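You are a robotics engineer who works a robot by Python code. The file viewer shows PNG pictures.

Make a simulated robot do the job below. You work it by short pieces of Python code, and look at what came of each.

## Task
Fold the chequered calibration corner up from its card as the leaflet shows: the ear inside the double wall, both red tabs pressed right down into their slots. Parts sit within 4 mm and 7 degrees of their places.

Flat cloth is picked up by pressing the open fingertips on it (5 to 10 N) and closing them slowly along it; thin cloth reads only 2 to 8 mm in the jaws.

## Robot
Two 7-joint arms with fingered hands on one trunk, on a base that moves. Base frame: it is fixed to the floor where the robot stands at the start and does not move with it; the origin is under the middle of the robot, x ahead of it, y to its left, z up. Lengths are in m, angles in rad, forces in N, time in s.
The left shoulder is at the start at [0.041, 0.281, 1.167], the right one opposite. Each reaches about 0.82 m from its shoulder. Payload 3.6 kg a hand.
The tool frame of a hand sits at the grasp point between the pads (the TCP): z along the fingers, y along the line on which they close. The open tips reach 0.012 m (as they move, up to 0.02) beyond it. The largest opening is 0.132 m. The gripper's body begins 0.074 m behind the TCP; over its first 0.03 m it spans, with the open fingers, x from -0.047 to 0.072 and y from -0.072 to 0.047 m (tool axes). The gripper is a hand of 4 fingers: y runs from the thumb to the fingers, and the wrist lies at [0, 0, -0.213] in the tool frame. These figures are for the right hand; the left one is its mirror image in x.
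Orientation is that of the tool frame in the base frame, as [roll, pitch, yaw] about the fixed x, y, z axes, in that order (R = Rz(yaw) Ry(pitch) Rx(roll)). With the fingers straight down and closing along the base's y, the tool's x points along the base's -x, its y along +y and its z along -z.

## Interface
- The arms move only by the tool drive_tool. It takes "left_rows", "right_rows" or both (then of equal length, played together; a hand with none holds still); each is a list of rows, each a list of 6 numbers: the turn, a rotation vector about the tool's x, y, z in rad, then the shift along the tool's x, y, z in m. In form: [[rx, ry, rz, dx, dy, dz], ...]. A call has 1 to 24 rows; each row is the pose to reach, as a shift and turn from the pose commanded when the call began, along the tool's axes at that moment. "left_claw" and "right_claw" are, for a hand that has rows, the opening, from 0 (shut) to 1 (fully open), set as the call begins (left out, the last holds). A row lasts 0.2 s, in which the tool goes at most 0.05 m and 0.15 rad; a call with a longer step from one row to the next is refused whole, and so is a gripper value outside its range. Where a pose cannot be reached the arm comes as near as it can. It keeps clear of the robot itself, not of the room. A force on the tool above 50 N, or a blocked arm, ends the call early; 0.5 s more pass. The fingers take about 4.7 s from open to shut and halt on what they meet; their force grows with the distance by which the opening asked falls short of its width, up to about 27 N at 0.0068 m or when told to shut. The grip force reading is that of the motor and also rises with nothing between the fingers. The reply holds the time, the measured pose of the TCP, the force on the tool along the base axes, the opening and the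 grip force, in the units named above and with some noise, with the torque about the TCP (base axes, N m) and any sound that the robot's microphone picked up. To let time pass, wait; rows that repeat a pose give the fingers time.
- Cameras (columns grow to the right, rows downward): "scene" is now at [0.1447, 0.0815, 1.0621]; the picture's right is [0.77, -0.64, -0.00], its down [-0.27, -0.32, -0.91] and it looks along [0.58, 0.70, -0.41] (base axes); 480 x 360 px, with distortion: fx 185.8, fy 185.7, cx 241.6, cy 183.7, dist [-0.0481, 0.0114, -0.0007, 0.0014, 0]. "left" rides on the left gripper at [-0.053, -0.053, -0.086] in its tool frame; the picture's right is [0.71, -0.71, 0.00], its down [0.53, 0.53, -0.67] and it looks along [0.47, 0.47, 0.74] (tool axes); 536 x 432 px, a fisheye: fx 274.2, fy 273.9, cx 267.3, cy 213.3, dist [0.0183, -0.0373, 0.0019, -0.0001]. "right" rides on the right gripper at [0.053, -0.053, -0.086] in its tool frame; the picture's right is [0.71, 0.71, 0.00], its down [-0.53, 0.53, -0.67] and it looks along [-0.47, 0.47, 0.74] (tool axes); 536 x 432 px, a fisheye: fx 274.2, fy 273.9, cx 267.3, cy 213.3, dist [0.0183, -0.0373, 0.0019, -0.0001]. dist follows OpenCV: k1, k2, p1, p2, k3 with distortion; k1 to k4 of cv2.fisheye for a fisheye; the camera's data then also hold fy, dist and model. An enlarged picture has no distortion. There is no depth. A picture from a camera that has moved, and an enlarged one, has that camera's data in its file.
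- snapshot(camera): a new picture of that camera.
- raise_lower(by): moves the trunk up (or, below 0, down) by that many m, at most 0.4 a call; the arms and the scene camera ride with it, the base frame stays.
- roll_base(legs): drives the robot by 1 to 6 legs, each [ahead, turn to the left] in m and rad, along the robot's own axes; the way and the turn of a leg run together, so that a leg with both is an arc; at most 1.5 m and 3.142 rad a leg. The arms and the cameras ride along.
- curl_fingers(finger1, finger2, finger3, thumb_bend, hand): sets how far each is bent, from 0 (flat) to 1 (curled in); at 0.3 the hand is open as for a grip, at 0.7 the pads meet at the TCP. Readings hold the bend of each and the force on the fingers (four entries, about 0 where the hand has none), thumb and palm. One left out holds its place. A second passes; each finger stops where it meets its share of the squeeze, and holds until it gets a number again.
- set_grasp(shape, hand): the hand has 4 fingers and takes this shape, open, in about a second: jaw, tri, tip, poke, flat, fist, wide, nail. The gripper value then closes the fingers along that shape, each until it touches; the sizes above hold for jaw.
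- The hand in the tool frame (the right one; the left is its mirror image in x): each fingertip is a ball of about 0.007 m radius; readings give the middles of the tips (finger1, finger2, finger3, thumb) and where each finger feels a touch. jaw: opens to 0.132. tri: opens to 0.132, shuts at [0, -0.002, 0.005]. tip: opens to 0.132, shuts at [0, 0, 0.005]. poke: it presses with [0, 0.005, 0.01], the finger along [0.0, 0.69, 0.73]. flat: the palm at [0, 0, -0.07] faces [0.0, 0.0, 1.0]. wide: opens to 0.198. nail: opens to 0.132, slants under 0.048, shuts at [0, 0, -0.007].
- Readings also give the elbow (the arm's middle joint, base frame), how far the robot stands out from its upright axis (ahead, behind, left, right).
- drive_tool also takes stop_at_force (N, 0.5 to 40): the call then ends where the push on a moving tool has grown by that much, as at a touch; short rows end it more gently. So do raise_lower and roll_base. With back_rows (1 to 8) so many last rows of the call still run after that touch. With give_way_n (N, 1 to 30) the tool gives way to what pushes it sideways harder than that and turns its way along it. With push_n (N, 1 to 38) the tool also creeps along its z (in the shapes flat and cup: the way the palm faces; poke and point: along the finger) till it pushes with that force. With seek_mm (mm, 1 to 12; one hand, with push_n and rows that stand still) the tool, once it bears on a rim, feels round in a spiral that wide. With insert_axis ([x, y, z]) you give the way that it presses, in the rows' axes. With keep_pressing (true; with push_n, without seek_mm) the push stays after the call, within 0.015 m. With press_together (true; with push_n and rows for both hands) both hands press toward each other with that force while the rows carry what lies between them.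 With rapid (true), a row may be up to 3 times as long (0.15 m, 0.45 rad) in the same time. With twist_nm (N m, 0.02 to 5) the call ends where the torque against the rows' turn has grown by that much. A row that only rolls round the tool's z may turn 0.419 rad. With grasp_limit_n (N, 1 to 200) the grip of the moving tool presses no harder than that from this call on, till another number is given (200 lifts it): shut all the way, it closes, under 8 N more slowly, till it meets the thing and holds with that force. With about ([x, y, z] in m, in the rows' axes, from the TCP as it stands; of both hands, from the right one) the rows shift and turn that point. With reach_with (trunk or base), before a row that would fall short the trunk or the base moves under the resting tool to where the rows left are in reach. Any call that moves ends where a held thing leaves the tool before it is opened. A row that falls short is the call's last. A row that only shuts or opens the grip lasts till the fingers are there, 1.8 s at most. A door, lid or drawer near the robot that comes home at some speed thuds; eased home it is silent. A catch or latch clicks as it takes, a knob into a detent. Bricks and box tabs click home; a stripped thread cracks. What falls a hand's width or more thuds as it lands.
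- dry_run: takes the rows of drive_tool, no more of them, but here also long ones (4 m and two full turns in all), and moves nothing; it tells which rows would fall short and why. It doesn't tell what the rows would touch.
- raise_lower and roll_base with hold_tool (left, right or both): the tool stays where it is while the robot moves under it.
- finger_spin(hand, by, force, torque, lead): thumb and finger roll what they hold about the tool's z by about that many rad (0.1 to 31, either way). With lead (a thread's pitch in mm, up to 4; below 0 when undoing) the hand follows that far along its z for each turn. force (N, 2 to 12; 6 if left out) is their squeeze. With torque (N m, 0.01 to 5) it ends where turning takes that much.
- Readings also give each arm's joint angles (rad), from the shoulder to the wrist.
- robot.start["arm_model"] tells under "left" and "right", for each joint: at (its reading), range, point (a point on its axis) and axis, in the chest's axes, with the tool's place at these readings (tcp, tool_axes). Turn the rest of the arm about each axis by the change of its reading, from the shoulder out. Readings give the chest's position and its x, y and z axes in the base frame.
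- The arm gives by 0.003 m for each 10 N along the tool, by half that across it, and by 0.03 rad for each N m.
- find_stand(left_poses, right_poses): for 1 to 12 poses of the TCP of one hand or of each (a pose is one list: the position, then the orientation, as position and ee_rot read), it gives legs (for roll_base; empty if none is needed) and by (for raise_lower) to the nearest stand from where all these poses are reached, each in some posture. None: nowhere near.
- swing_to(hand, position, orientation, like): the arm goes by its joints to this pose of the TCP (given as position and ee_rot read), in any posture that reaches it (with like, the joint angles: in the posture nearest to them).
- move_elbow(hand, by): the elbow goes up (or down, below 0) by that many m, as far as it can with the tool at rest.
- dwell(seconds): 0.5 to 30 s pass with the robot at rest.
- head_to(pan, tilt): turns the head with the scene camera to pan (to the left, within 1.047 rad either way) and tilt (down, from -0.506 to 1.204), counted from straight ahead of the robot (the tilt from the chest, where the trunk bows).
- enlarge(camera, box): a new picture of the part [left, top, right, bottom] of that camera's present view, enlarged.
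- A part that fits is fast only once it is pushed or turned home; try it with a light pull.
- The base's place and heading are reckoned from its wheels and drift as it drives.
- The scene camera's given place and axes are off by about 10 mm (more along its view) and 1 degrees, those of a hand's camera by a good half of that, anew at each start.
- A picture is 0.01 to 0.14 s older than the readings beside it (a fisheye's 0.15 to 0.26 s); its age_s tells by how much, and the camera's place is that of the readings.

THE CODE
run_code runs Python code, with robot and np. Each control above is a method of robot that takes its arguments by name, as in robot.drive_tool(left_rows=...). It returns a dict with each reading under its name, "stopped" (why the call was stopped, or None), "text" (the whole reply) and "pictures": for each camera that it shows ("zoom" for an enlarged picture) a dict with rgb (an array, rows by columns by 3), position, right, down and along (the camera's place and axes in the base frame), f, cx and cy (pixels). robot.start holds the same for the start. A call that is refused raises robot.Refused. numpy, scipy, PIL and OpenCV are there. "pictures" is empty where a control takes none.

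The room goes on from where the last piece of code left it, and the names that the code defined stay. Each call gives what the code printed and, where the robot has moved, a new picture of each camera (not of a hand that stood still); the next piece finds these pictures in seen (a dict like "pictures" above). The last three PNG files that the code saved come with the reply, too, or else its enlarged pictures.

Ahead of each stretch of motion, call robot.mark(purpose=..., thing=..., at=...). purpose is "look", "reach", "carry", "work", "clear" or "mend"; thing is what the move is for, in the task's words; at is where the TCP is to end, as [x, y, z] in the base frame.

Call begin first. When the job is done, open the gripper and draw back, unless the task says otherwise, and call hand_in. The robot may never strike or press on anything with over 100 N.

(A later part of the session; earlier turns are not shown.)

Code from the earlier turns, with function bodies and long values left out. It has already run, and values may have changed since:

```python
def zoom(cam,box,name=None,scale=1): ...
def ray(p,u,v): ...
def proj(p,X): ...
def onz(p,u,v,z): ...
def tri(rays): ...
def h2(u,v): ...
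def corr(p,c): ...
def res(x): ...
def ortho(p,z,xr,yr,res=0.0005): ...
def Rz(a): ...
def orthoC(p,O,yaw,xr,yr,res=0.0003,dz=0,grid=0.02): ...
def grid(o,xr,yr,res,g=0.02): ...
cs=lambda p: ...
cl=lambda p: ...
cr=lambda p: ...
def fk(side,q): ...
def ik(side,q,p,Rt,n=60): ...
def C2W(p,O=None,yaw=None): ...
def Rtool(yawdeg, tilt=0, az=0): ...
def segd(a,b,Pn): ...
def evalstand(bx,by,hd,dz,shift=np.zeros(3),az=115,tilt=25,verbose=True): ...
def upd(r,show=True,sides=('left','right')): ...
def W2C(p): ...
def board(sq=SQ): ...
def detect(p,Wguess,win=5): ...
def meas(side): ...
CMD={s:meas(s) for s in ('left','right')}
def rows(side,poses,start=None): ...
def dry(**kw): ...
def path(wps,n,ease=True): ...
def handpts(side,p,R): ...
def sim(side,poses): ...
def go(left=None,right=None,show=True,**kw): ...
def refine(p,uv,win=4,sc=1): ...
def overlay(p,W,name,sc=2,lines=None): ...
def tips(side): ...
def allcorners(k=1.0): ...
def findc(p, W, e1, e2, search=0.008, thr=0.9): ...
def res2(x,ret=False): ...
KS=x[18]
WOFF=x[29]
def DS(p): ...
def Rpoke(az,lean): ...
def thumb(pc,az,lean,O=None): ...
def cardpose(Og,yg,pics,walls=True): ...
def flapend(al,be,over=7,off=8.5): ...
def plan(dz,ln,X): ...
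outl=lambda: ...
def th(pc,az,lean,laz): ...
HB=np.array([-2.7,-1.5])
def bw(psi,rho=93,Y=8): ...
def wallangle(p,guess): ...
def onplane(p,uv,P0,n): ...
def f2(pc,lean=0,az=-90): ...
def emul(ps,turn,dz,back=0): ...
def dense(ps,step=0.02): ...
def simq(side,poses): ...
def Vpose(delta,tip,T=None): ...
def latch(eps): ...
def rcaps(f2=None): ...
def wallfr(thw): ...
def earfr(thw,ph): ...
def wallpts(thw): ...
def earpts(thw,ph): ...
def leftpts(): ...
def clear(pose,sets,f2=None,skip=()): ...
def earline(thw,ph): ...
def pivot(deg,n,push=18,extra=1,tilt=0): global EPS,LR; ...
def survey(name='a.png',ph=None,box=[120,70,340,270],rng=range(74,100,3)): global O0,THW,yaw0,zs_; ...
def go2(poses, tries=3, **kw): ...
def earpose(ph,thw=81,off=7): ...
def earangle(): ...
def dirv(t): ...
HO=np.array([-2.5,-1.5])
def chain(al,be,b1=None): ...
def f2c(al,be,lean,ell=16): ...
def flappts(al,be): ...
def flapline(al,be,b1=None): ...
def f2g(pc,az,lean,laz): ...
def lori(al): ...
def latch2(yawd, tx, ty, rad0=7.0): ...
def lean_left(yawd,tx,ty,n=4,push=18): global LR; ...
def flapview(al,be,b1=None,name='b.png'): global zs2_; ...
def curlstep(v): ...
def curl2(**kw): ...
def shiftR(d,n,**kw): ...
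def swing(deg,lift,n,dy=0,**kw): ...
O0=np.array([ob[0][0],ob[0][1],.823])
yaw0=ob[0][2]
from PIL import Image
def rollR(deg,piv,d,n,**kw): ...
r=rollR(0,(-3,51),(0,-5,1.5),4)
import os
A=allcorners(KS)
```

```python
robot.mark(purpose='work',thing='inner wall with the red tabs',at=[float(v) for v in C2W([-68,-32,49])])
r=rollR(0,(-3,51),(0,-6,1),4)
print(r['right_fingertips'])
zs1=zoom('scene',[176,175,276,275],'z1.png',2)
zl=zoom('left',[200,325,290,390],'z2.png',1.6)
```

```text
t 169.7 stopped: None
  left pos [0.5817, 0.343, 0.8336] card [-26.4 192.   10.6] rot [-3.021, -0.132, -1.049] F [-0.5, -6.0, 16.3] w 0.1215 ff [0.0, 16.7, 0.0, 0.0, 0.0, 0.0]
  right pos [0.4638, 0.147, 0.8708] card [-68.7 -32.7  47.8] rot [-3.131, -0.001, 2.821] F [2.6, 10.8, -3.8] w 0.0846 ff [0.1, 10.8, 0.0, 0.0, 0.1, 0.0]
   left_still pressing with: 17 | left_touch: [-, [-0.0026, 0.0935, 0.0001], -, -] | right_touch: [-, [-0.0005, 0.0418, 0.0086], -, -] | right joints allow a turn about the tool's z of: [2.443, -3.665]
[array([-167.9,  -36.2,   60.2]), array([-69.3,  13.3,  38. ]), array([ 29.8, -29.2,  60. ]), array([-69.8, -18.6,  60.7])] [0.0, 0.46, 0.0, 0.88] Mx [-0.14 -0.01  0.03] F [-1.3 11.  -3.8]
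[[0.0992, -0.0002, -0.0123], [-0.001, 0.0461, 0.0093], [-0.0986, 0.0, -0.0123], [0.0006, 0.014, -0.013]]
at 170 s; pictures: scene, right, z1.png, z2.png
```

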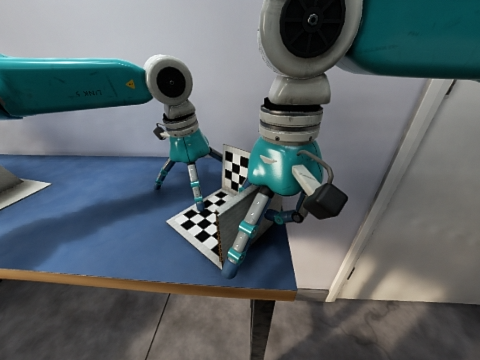

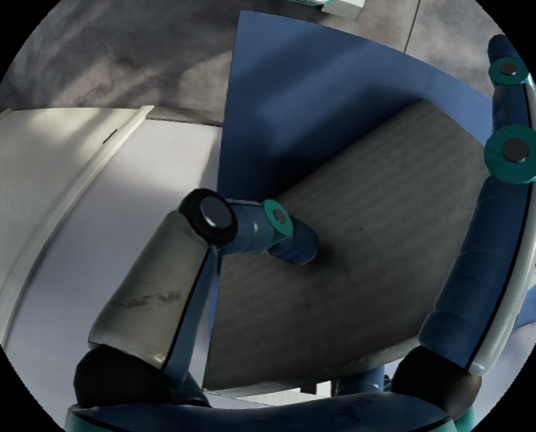

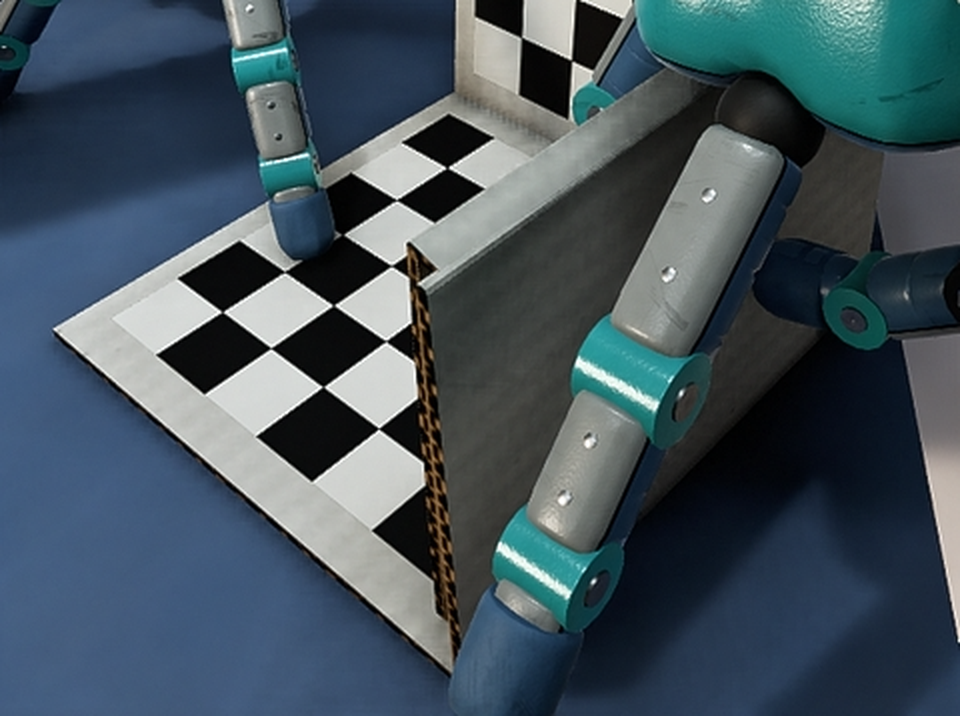

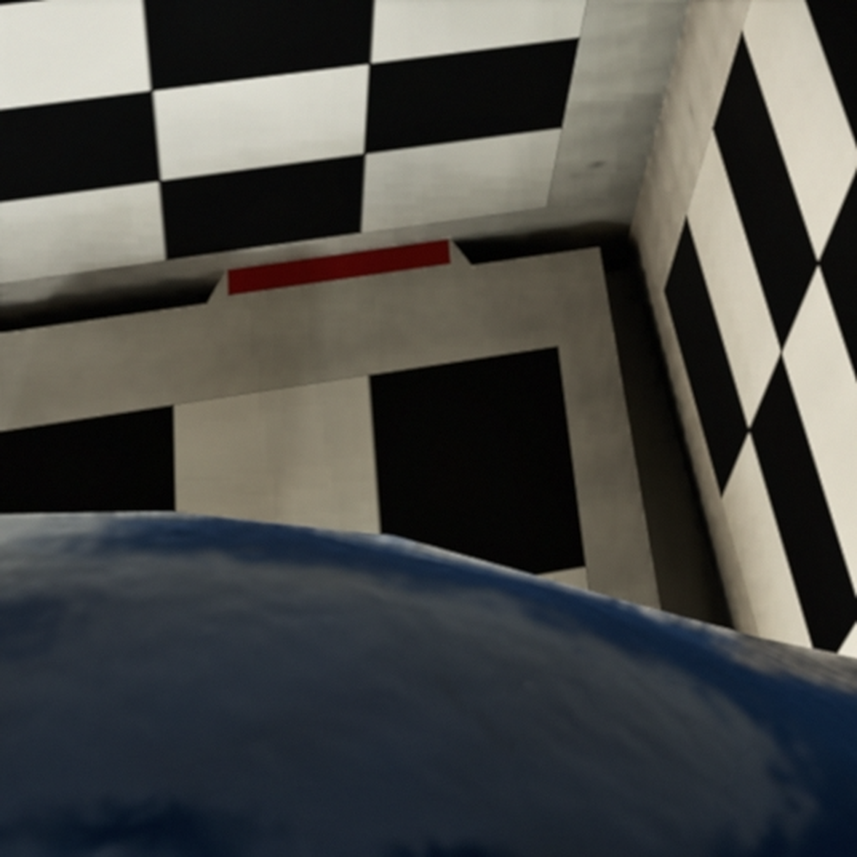

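```python
print([W2C(t).round(1) for t in tips('left')])
robot.mark(purpose='work',thing='inner wall with the red tabs',at=[float(v) for v in C2W([-68,-38,50])])
r=rollR(0,(-3,51),(0,-6,2),4)
print(r['right_fingertips'])
zs1=zoom('scene',[176,175,276,275],'z1.png',2)
zl=zoom('left',[200,325,290,390],'z2.png',1.6)
```

```text
[array([-101.7,  253.1,    7.1]), array([-83.1, 123.5,   4.4]), array([ 37.2, 138.2,  24.3]), array([ 31.7, 266.3,  33.4])]
t 170.8 stopped: None
  left pos [0.5823, 0.3412, 0.8309] card [-25.2 190.6   7.9] rot [-3.02, -0.136, -1.048] F [-0.9, -6.7, 18.1] w 0.1215 ff [0.0, 17.1, 0.0, 0.1, 0.0, 0.0]
  right pos [0.4615, 0.1416, 0.8719] card [-69.  -38.6  48.9] rot [-3.13, -0.001, 2.821] F [2.8, 12.2, -2.5] w 0.0846 ff [0.0, 10.3, 0.0, 0.1, 0.0, 0.1]
   left_still pressing with: 17 | left_touch: [-, [-0.0018, 0.0941, -0.0022], -, -] | right_touch: [-, [-0.0002, 0.0408, 0.0086], -, -] | right joints allow a turn about the tool's z of: [2.443, -3.665]
[array([-168.1,  -42.1,   61.3]), array([-70.4,   6.6,  39.5]), array([ 29.5, -35. ,  61.1]), array([-70.1, -24.5,  61.7])] [0.0, 0.46, 0.0, 0.88] Mx [-0.18  0.01  0.04] F [-1.6 12.4 -2.5]
[[0.0992, -0.0002, -0.0123], [-0.0002, 0.0453, 0.0089], [-0.0986, 0.0, -0.0123], [0.0006, 0.014, -0.013]]
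at 171 s; pictures: scene, right, z1.png, z2.png
```

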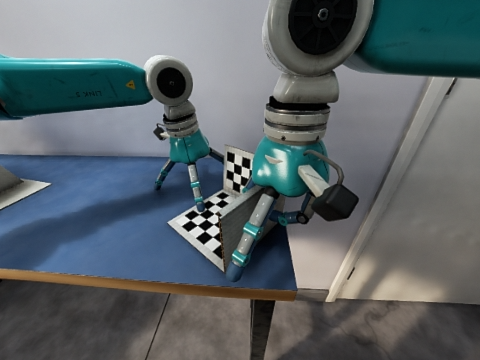

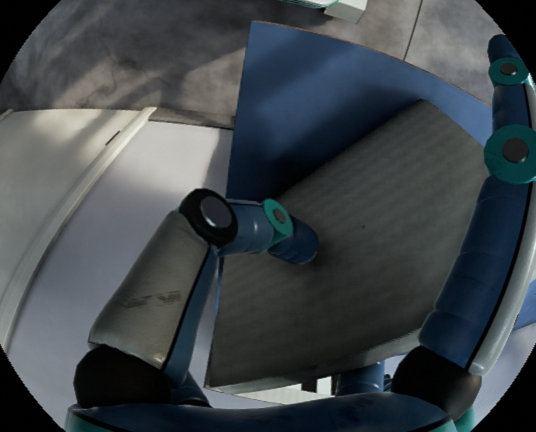

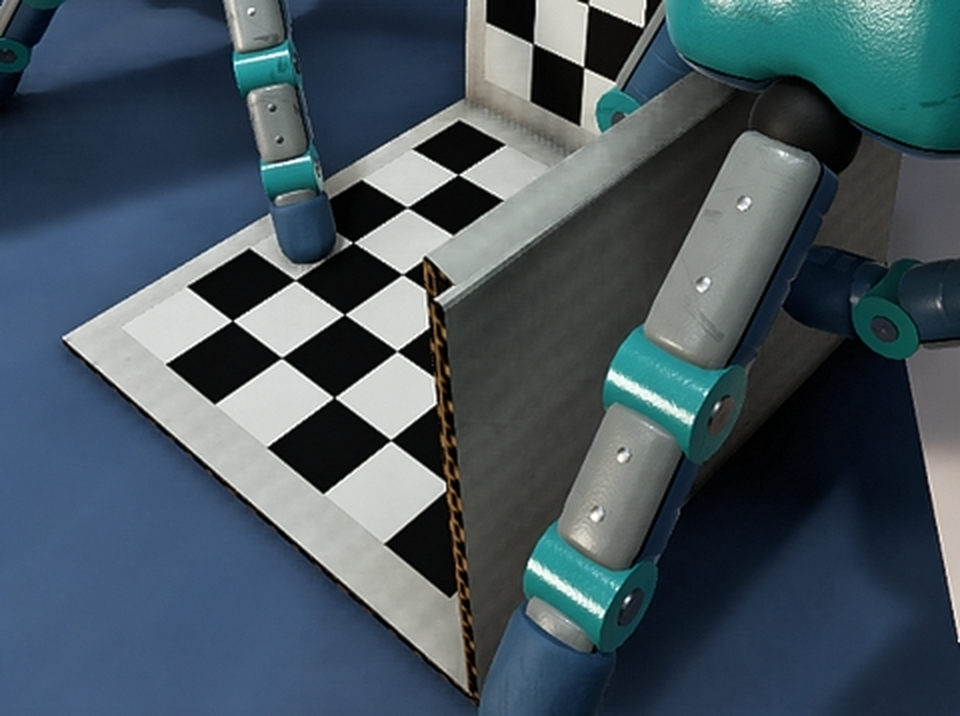

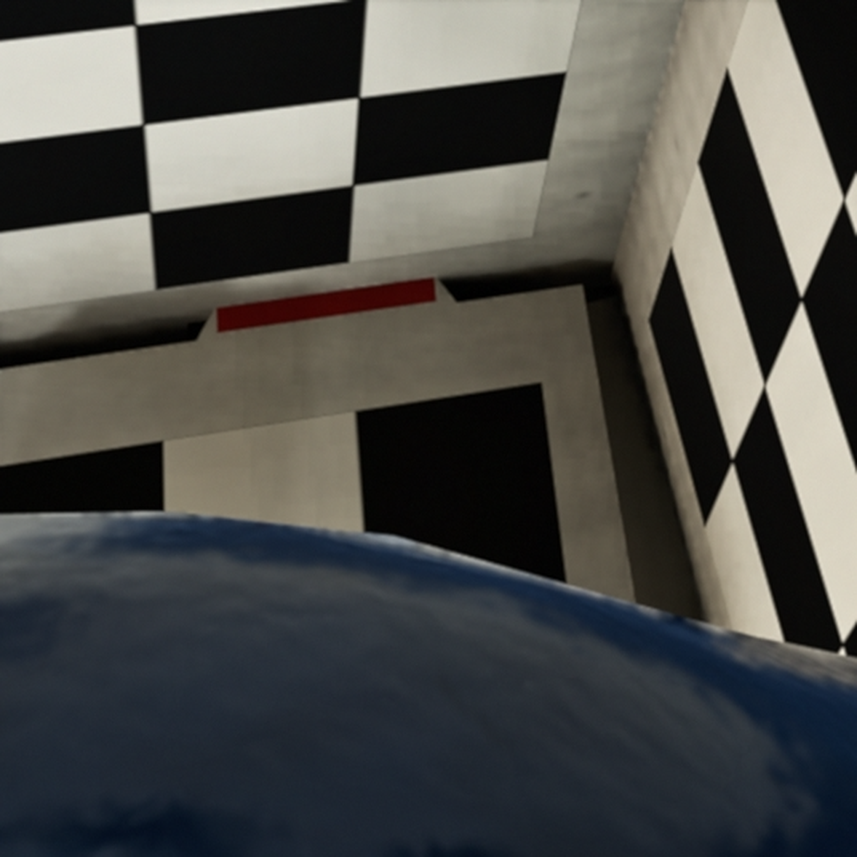

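```python
LR=meas('left')[1]
robot.mark(purpose='work',thing='card base, held down',at=[float(v) for v in meas('left')[0]])
r=lean_left(0,0,3,n=4,push=23)
print(r['left_bend'],r['left_fingertips'])
```

```text
t 172.0 stopped: None
  left pos [0.583, 0.342, 0.8322] card [-24.8 191.6   9.2] rot [-2.996, -0.102, -1.054] F [1.1, -3.9, 23.7] w 0.1215 ff [0.0, 23.1, 0.1, 0.0, 0.0, 0.0]
  right pos [0.4614, 0.1415, 0.8719] card [-69.1 -38.7  48.9] rot [-3.127, -0.001, 2.821] F [2.8, 10.7, -3.2] w 0.0846 ff [0.0, 10.0, 0.0, 0.0, 0.0, 0.0]
   left_still pressing with: 23 | left_touch: [-, [-0.0006, 0.0957, -0.004], -, -] | right_touch: [-, [0.0, 0.0408, 0.0087], -, -] | left joints allow a turn about the tool's z of: [4.363, -2.094]
[array([-100.1,  252.9,    8.6]), array([-84.1, 119.3,   2. ]), array([ 38.8, 137.1,  20.4]), array([ 33.6, 264.8,  34.4])]
[0.05, 0.09, 0.18, 0.0] [[-0.0966, 0.0001, -0.0094], [0.0004, 0.0935, -0.0064], [0.0844, 0.0004, -0.0027], [0.0002, -0.0963, -0.0115]]
at 172 s; pictures: scene
```

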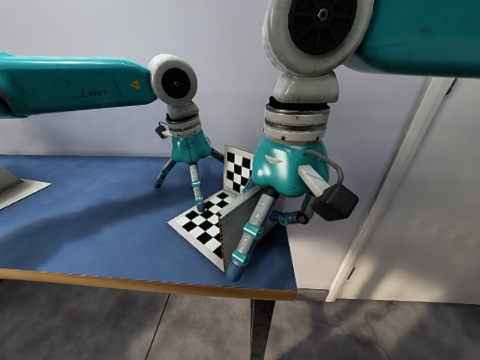

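```python
robot.mark(purpose='work',thing='inner wall with the red tabs',at=[float(v) for v in C2W([-69,-45,50])])
r=rollR(0,(-3,51),(0,-7,1.5),4)
print(r['right_fingertips'])
zs1=zoom('scene',[176,185,276,285],'z1.png',2)
zl=zoom('left',[200,325,290,390],'z2.png',1.6)
```

```text
t 173.3 stopped: None
  left pos [0.5825, 0.3408, 0.8303] card [-24.9 190.3   7.3] rot [-2.996, -0.104, -1.048] F [-0.5, -7.6, 20.7] w 0.1215 ff [0.1, 21.7, 0.0, 0.0, 0.0, 0.0]
  right pos [0.4581, 0.1361, 0.8745] card [-70.3 -44.9  51.5] rot [-3.126, -0.003, 2.823] F [2.7, 12.9, -3.9] w 0.0846 ff [0.0, 12.3, 0.0, 0.0, 0.0, 0.1]
   left_still pressing with: 23 | left_touch: [-, [-0.0008, 0.0968, -0.0064], -, -] | right_touch: [-, [-0.0001, 0.0409, 0.0099], -, -] | right joints allow a turn about the tool's z of: [2.443, -3.665]
[array([-169.4,  -48.6,   64.1]), array([-72.3,  -0.2,  42.7]), array([ 28.3, -41.1,  63.5]), array([-71.4, -30.8,  64.3])] [0.0, 0.46, 0.0, 0.88] Mx [-0.31 -0.04  0.03] F [-2.  13.  -3.9]
[[0.0992, -0.0002, -0.0123], [0.0003, 0.0449, 0.0081], [-0.0986, 0.0, -0.0123], [0.0006, 0.014, -0.013]]
at 173 s; pictures: scene, right, z1.png, z2.png
```

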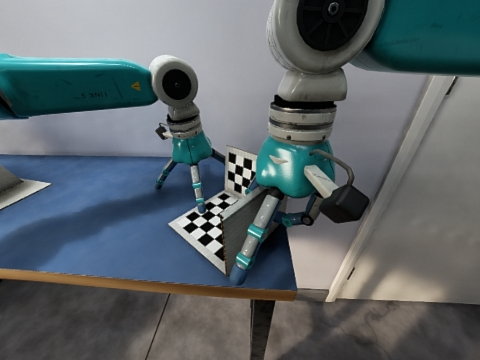

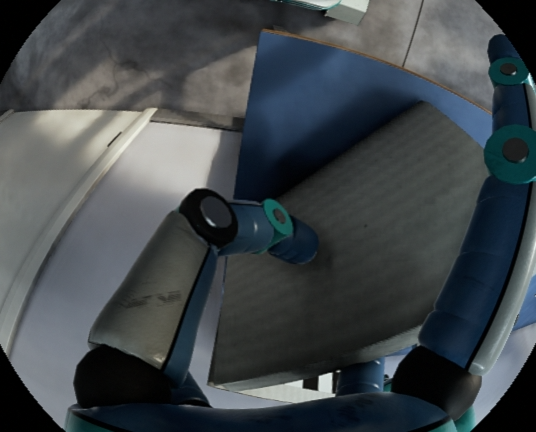

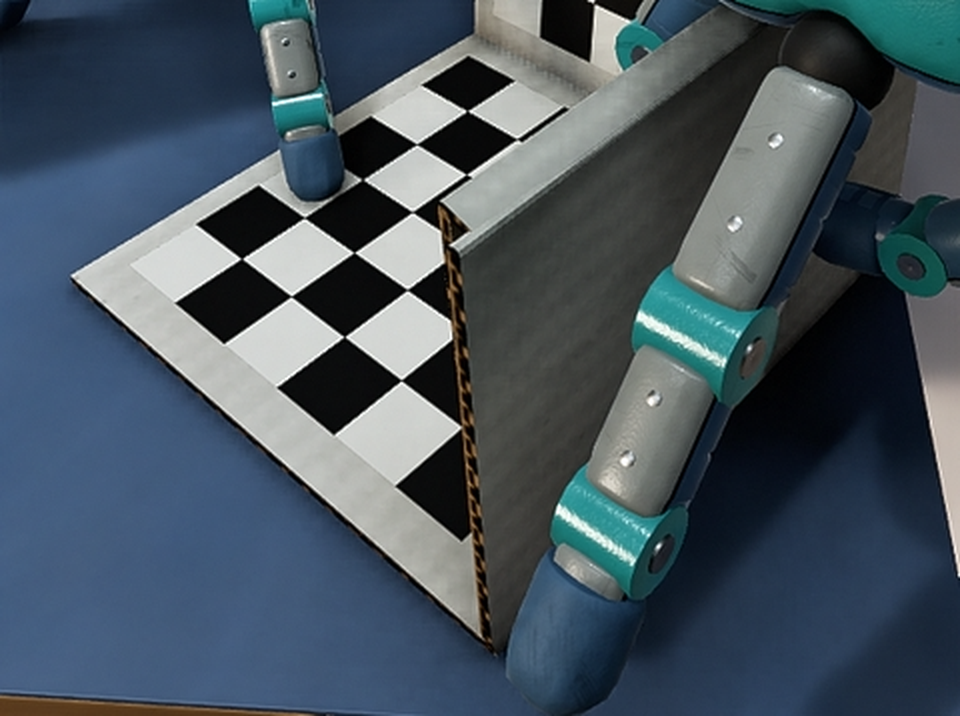

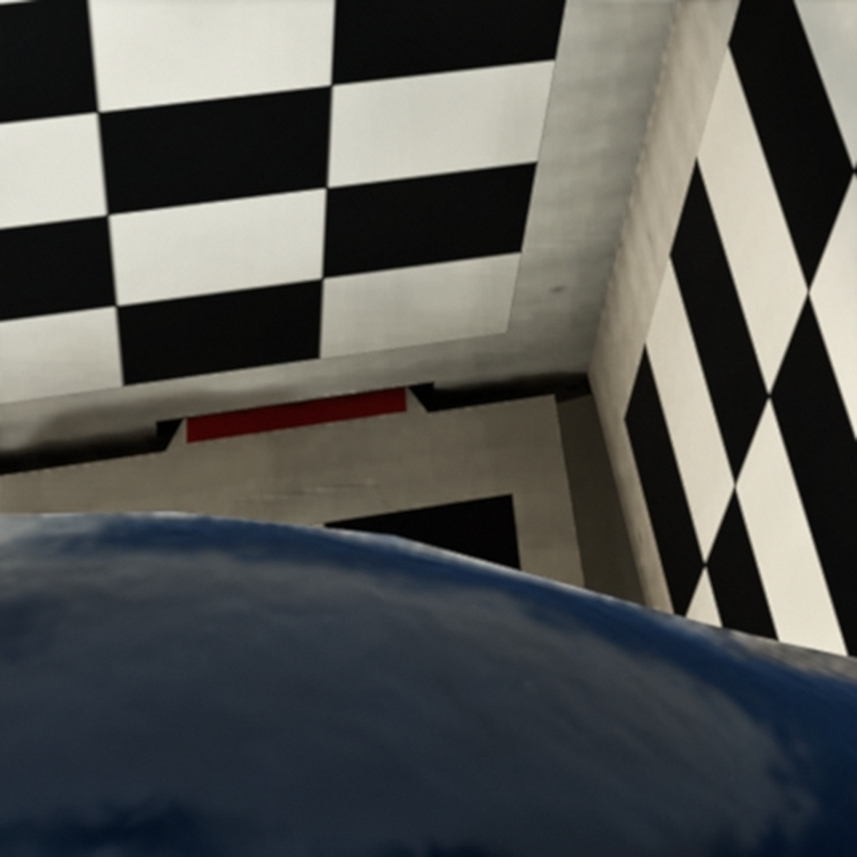

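```python
zl2=zoom('left',[212,352,252,380],'z2.png',1.8)
zs2=zoom('scene',[210,198,242,230],'z1.png',2)
zs3=zoom('scene',[150,110,390,300],'z3.png',2)
print(cardpose(O0+Rz(yaw0)@np.array([0,-.011,0]),yaw0,[cs(zs1)],walls=False), O0, np.degrees(yaw0))
```

```text
10 [0.5318 0.1436] -21.17 0.1
[array([ 0.53175751,  0.14362574, -0.36956737])] [0.53963428 0.15377354 0.823     ] -20.356588616358604
at 173 s; pictures: z2.png, z1.png, z3.png
```

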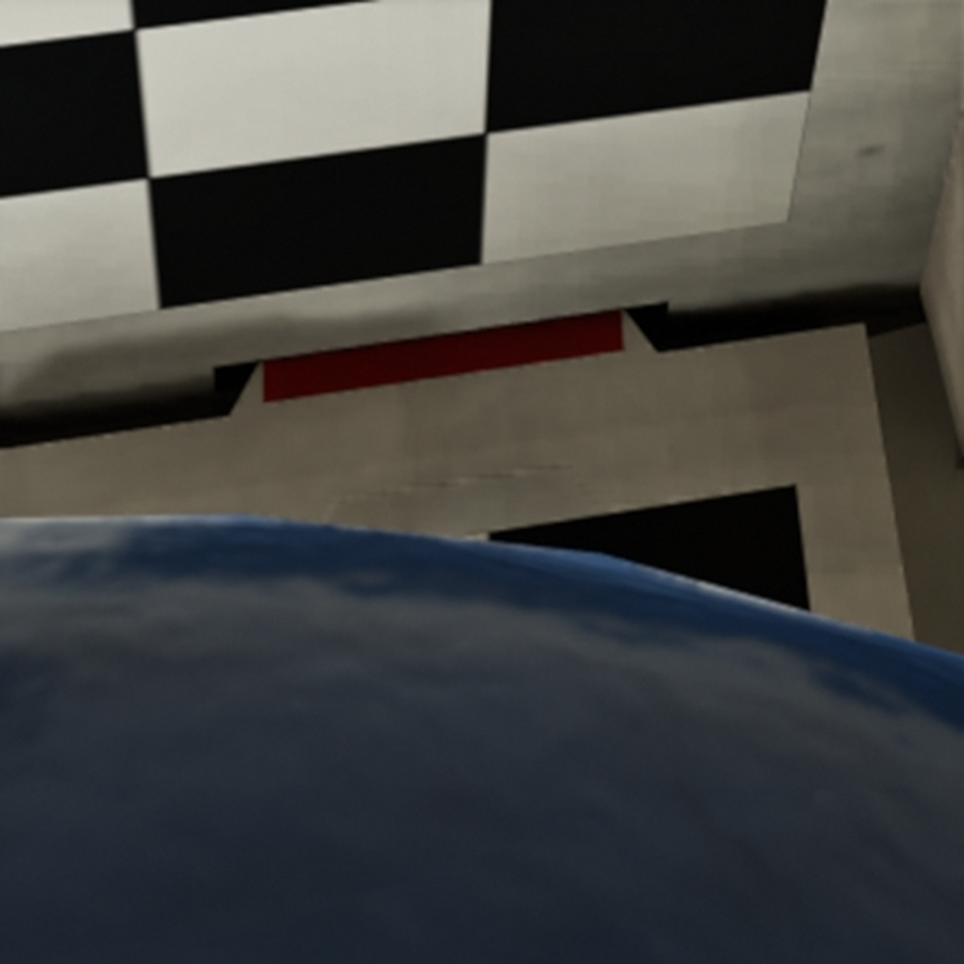

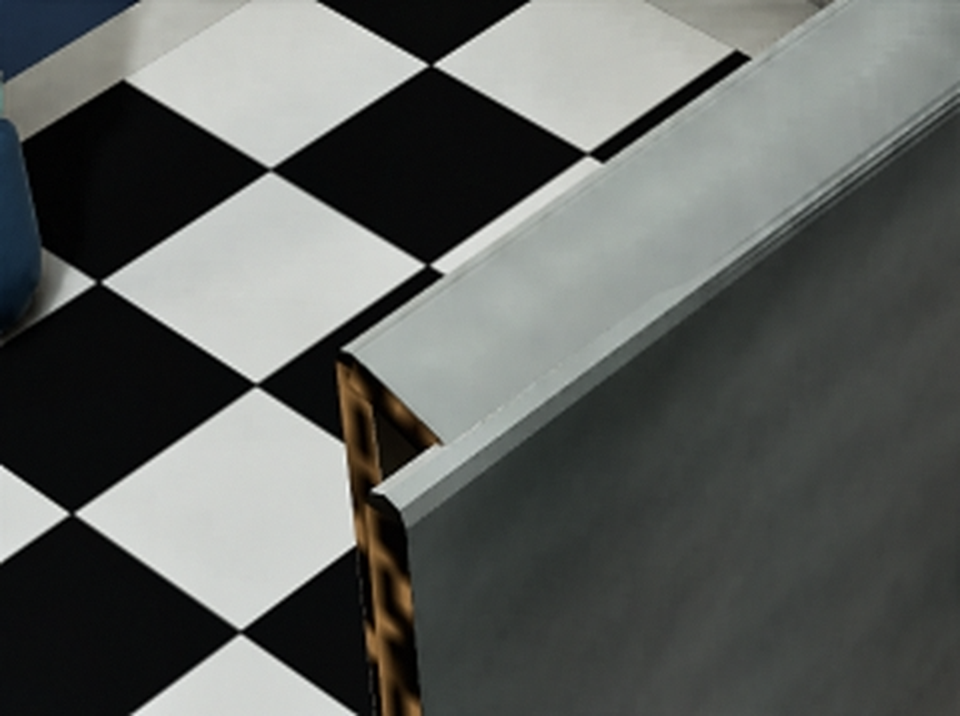

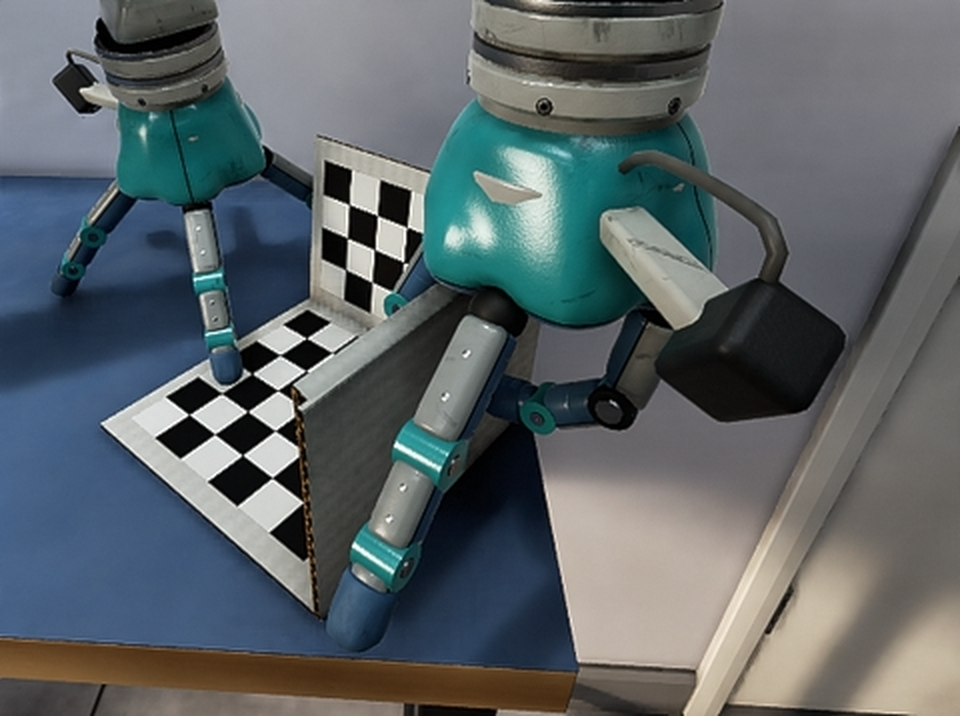

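```python
robot.mark(purpose='work',thing='red tabs, into their slots',at=[float(v) for v in C2W([-70,-44,59])])
r=rollR(-11,(-4,52),(0,0,0),5)
print(r['right_fingertips'])
zs1=zoom('scene',[176,165,296,285],'z1.png',2)
zl2=zoom('left',[212,352,252,380],'z2.png',1.8)
```

```text
t 174.8 stopped: None
  left pos [0.5827, 0.3406, 0.8299] card [-24.6 190.1   6.9] rot [-3.0, -0.105, -1.052] F [0.7, -6.5, 22.0] w 0.1215 ff [0.0, 21.9, 0.0, 0.1, 0.0, 0.0]
  right pos [0.4581, 0.1357, 0.8829] card [-70.2 -45.3  59.9] rot [-2.946, -0.008, 2.822] F [2.5, 8.6, -3.7] w 0.0846 ff [0.0, 9.5, 0.0, 0.1, 0.0, 0.1]
   left_still pressing with: 23 | left_touch: [-, [-0.0006, 0.0967, -0.005], -, -] | right_touch: [-, [0.0007, 0.044, 0.0093], -, -] | right joints allow a turn about the tool's z of: [2.443, -3.491]
[array([-169.3,  -46.7,   72.8]), array([-71.4,  -0.5,  41.1]), array([ 28.4, -39.4,  71.2]), array([-71.3, -29.1,  69.9])] [0.0, 0.45, 0.0, 0.88] Mx [0.01 0.03 0.03] F [-0.6  8.9 -3.7]
[[0.0992, -0.0002, -0.0123], [-0.0005, 0.0476, 0.0097], [-0.0986, 0.0, -0.0123], [0.0006, 0.014, -0.013]]
at 175 s; pictures: scene, right, z1.png, z2.png
```

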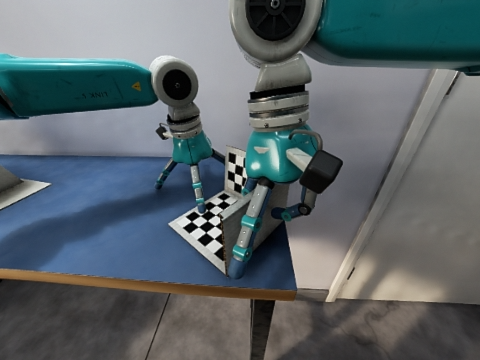

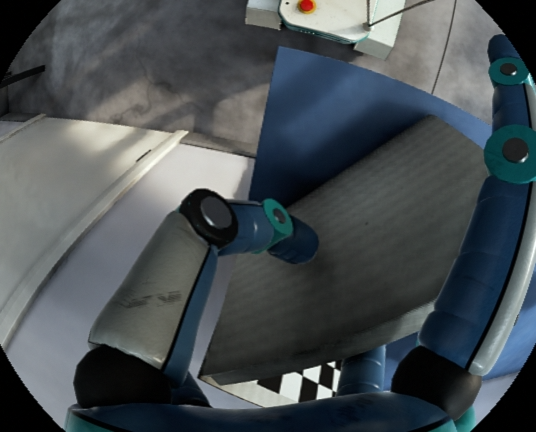

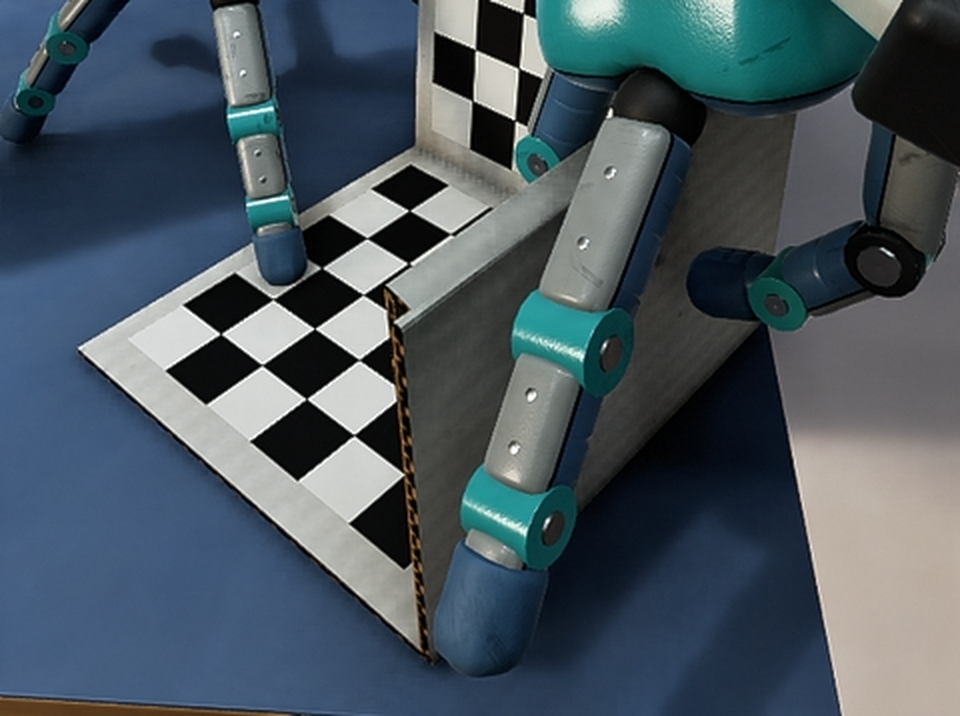

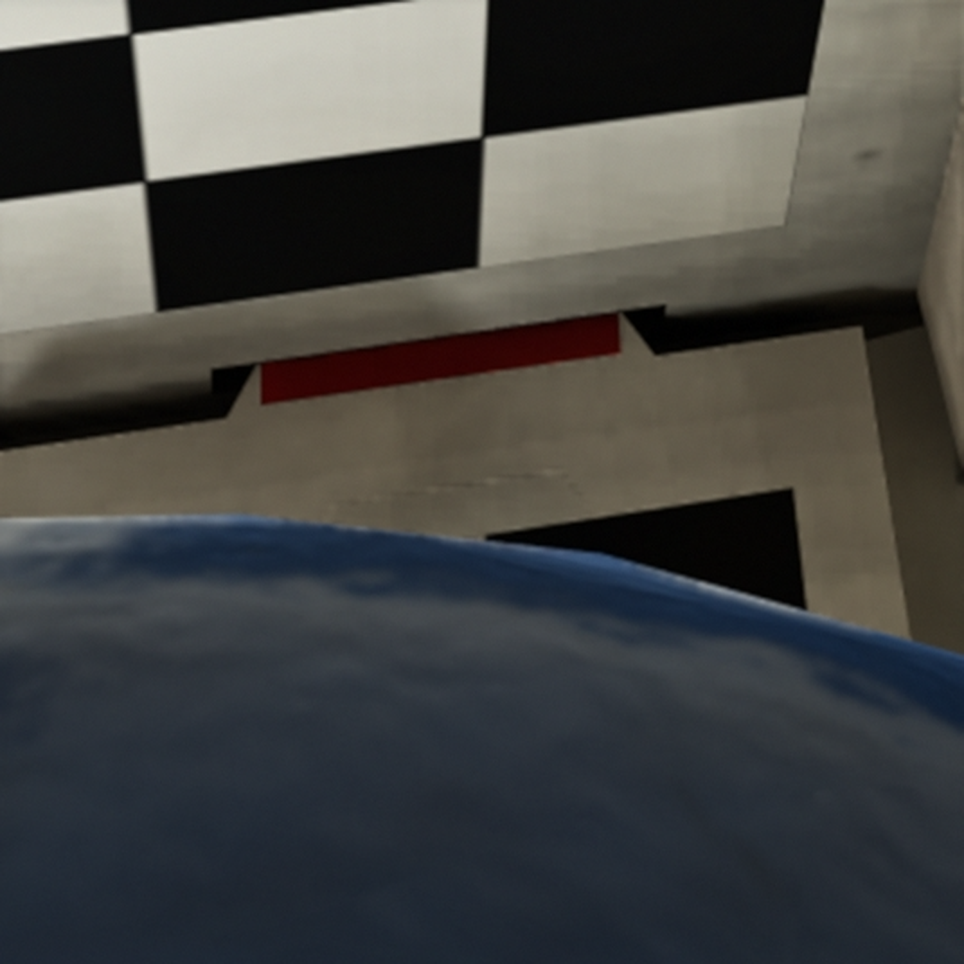

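```python
r=rollR(-1,(-4,100),(0,-3,0.5),3)
print(r['right_fingertips'])
zl2=zoom('left',[212,352,252,380],'z2.png',1.8)
```

```text
t 175.8 stopped: None
  left pos [0.5841, 0.3403, 0.8307] card [-23.2 190.3   7.7] rot [-3.0, -0.105, -1.052] F [0.0, -6.4, 23.7] w 0.1215 ff [0.1, 23.5, 0.0, 0.0, 0.1, 0.0]
  right pos [0.4583, 0.1328, 0.8829] card [-69.  -48.   59.9] rot [-2.932, -0.011, 2.823] F [3.8, 11.3, -4.8] w 0.0846 ff [0.0, 11.8, 0.0, 0.0, 0.0, 0.0]
   left_still pressing with: 23 | left_touch: [-, [-0.0007, 0.0976, -0.0073], -, -] | right_touch: [-, [0.0001, 0.0472, 0.0087], -, -] | right joints allow a turn about the tool's z of: [2.443, -3.491]
[array([-168. ,  -49.2,   73.1]), array([-70.6,  -0.6,  42.4]), array([ 29.6, -41.8,  70.8]), array([-70.1, -31.6,  69.7])] [0.0, 0.43, 0.0, 0.88] Mx [0.02 0.02 0.  ] F [-0.4 11.9 -4.8]
[[0.0992, -0.0002, -0.0123], [-0.0003, 0.05, 0.0073], [-0.0986, 0.0, -0.0123], [0.0006, 0.014, -0.013]]
at 176 s; pictures: scene, z2.png
```

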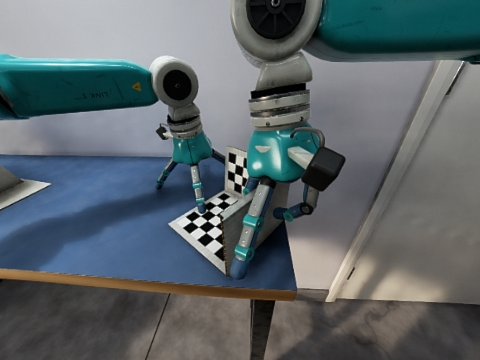

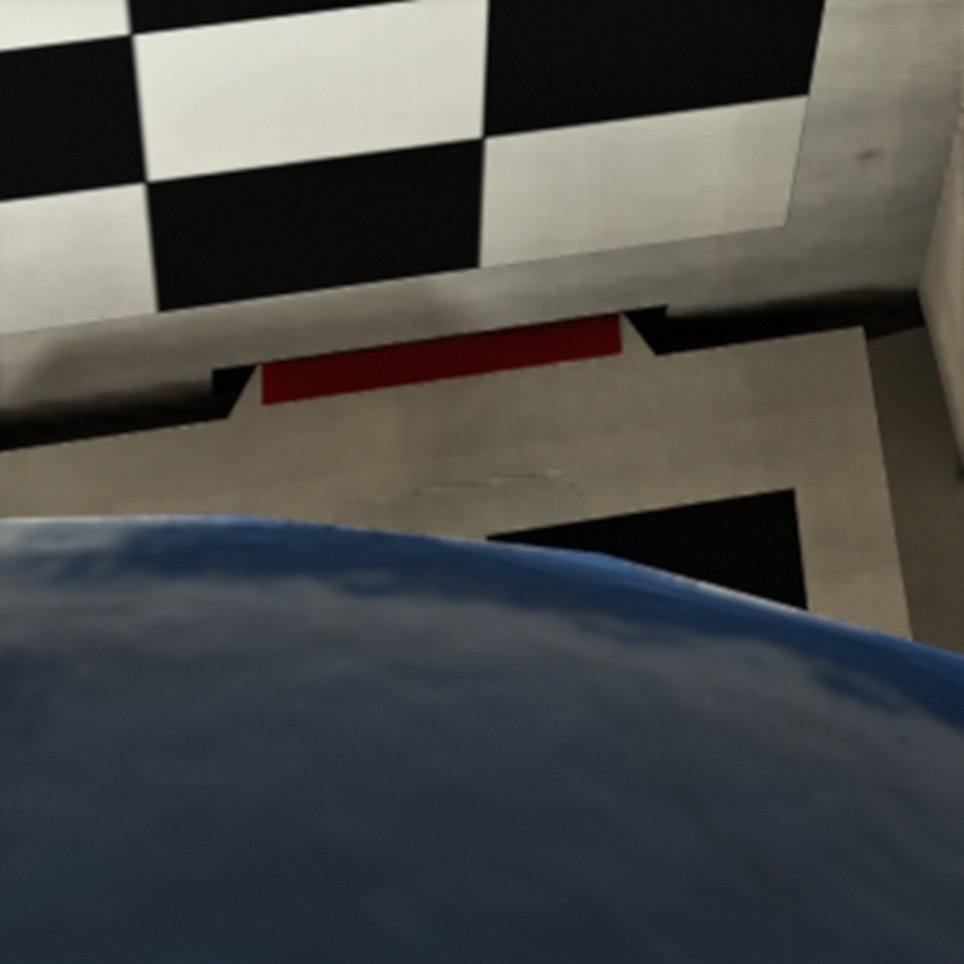

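```python
p,R=CMD['right'];print(W2C(p).round(1))
robot.mark(purpose='work',thing='red tabs, pressed down into their slots',at=[float(v) for v in C2W([-69,-41.5,37])])
steps=[(0.3,-2.5),(1,-6),(2.5,-10),(4.5,-14),(6,-17.5),(7,-20),(7,-22),(7,-23.8),(7,-25.4),(7,-27),(7,-28.4),(7,-29.6),(7,-30.5)]
r=go(right=[(p+Rz(yaw0)@np.array([0,a,b])/1000,R) for a,b in steps],stop_at_force=32)
print([W2C(t).round(1) for t in tips('right')],r['right_bend'],(Rz(yaw0).T@np.array(r['right_moment'])).round(2))
zs1=zoom('scene',[176,165,296,285],'z1.png',2)
zl2=zoom('left',[212,352,252,380],'z2.png',1.8)
```

```text
[-69.2 -50.2  61. ]
t 178.7 stopped: None
  left pos [0.5838, 0.3402, 0.8308] card [-23.4 190.1   7.8] rot [-3.0, -0.105, -1.052] F [1.6, -6.5, 23.0] w 0.1215 ff [0.0, 22.6, 0.1, 0.0, 0.0, 0.1]
  right pos [0.461, 0.1391, 0.8589] card [-68.6 -41.1  35.9] rot [-2.943, -0.01, 2.822] F [2.8, 8.3, 7.8] w 0.0846 ff [0.1, 9.1, 0.0, 0.0, 0.0, 1.5]
   left_still pressing with: 23 | left_touch: [-, [-0.001, 0.0967, -0.007], -, -] | right_touch: [-, [-0.0002, 0.0387, 0.0079], -, -] | right joints allow a turn about the tool's z of: [2.443, -3.491]
[array([-167.7,  -42.4,   49. ]), array([-69.7,  -0.7,  19.2]), array([ 29.9, -35.2,  47. ]), array([-69.7, -24.8,  45.9])] [0.0, 0.48, 0.0, 0.88] [ 0.41 -0.02 -0.02]
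at 179 s; pictures: scene, right, z1.png, z2.png
```

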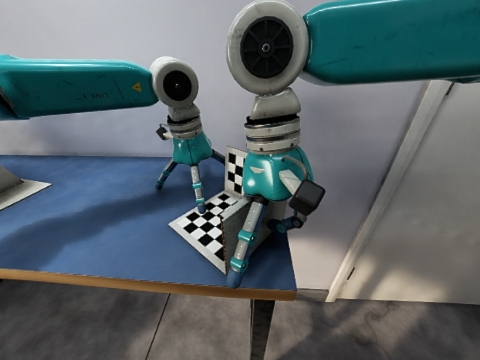

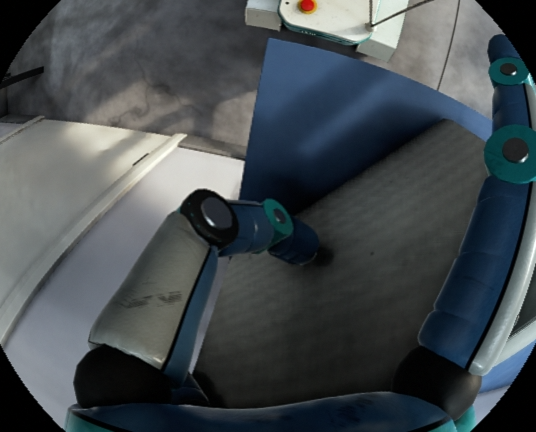

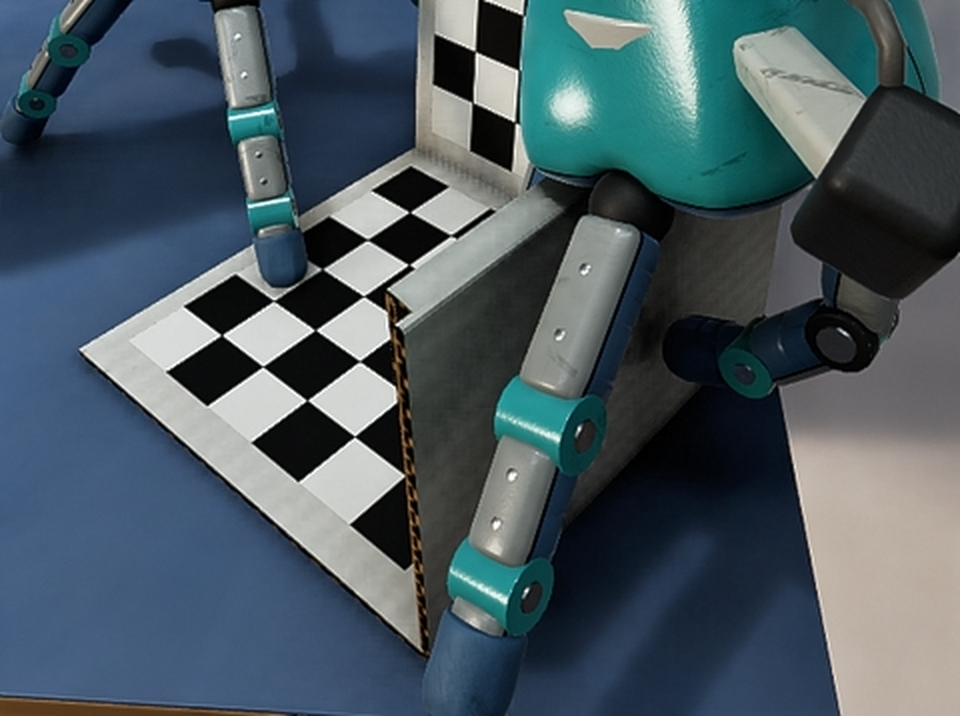

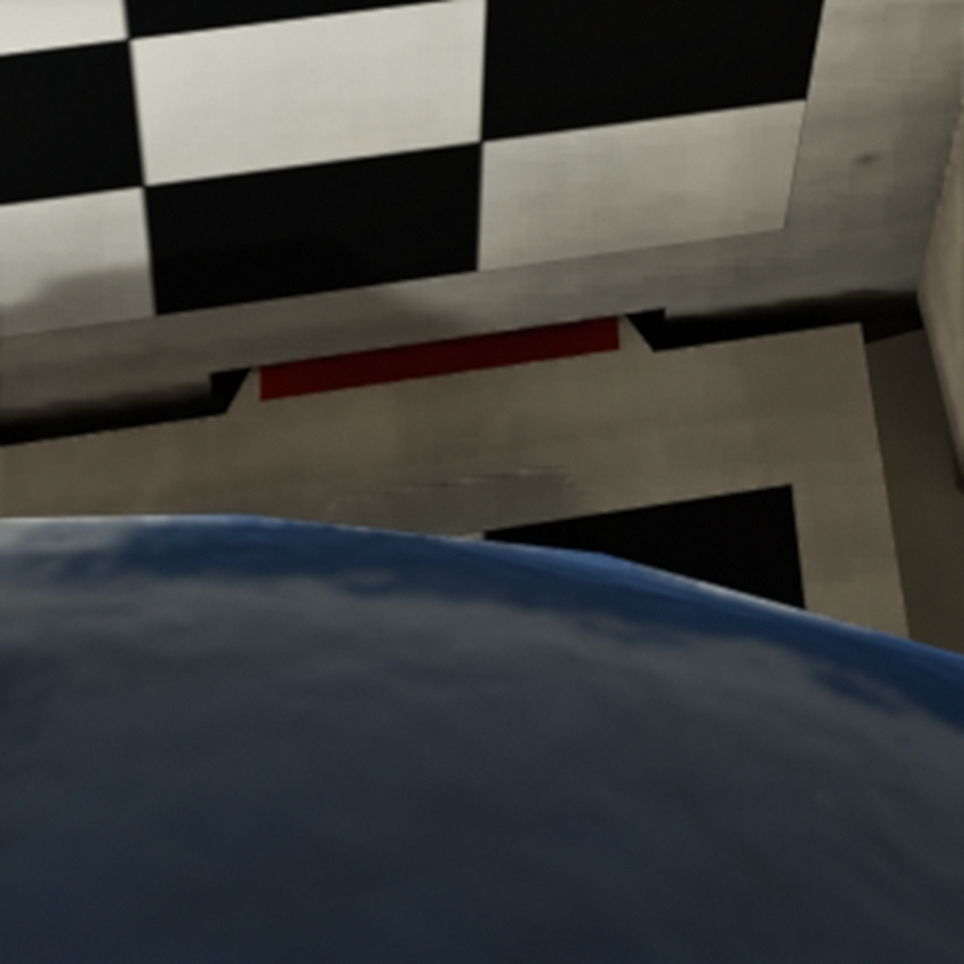

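```python
p,R=CMD['right']
r=go(right=[(p+Rz(yaw0)@np.array([0,0.2*k,-1.4*k])/1000,R) for k in range(1,7)],stop_at_force=25)
print([W2C(t).round(1) for t in tips('right')],r['right_bend'],(Rz(yaw0).T@np.array(r['right_moment'])).round(2))
zs1=zoom('scene',[176,165,296,285],'z1.png',2)
zl2=zoom('left',[212,352,252,380],'z2.png',1.8)
```

```text
t 180.1 stopped: None
  left pos [0.5836, 0.3401, 0.8311] card [-23.6 190.    8.1] rot [-2.997, -0.105, -1.051] F [2.8, -5.7, 22.2] w 0.1215 ff [0.1, 22.1, 0.0, 0.0, 0.0, 0.0]
  right pos [0.4615, 0.1424, 0.8552] card [-69.3 -37.8  32.2] rot [-2.961, -0.009, 2.822] F [1.8, 4.7, 22.1] w 0.0846 ff [0.0, 7.9, 0.0, 0.1, 0.0, 17.0]
   left_still pressing with: 23 | left_touch: [-, [-0.0011, 0.0969, -0.0053], -, -] | right_touch: [-, [0.0006, 0.0359, 0.0081], -, -] | right joints allow a turn about the tool's z of: [2.443, -3.491] | heard: click, click
[array([-168.4,  -39.4,   45.2]), array([-71.4,  -0.1,  17.1]), array([ 29.3, -32.1,  43.4]), array([-70.4, -21.8,  42.5])] [0.0, 0.49, 0.0, 0.88] [ 1.03 -0.07 -0.02]
at 180 s; pictures: scene, z1.png, z2.png
```

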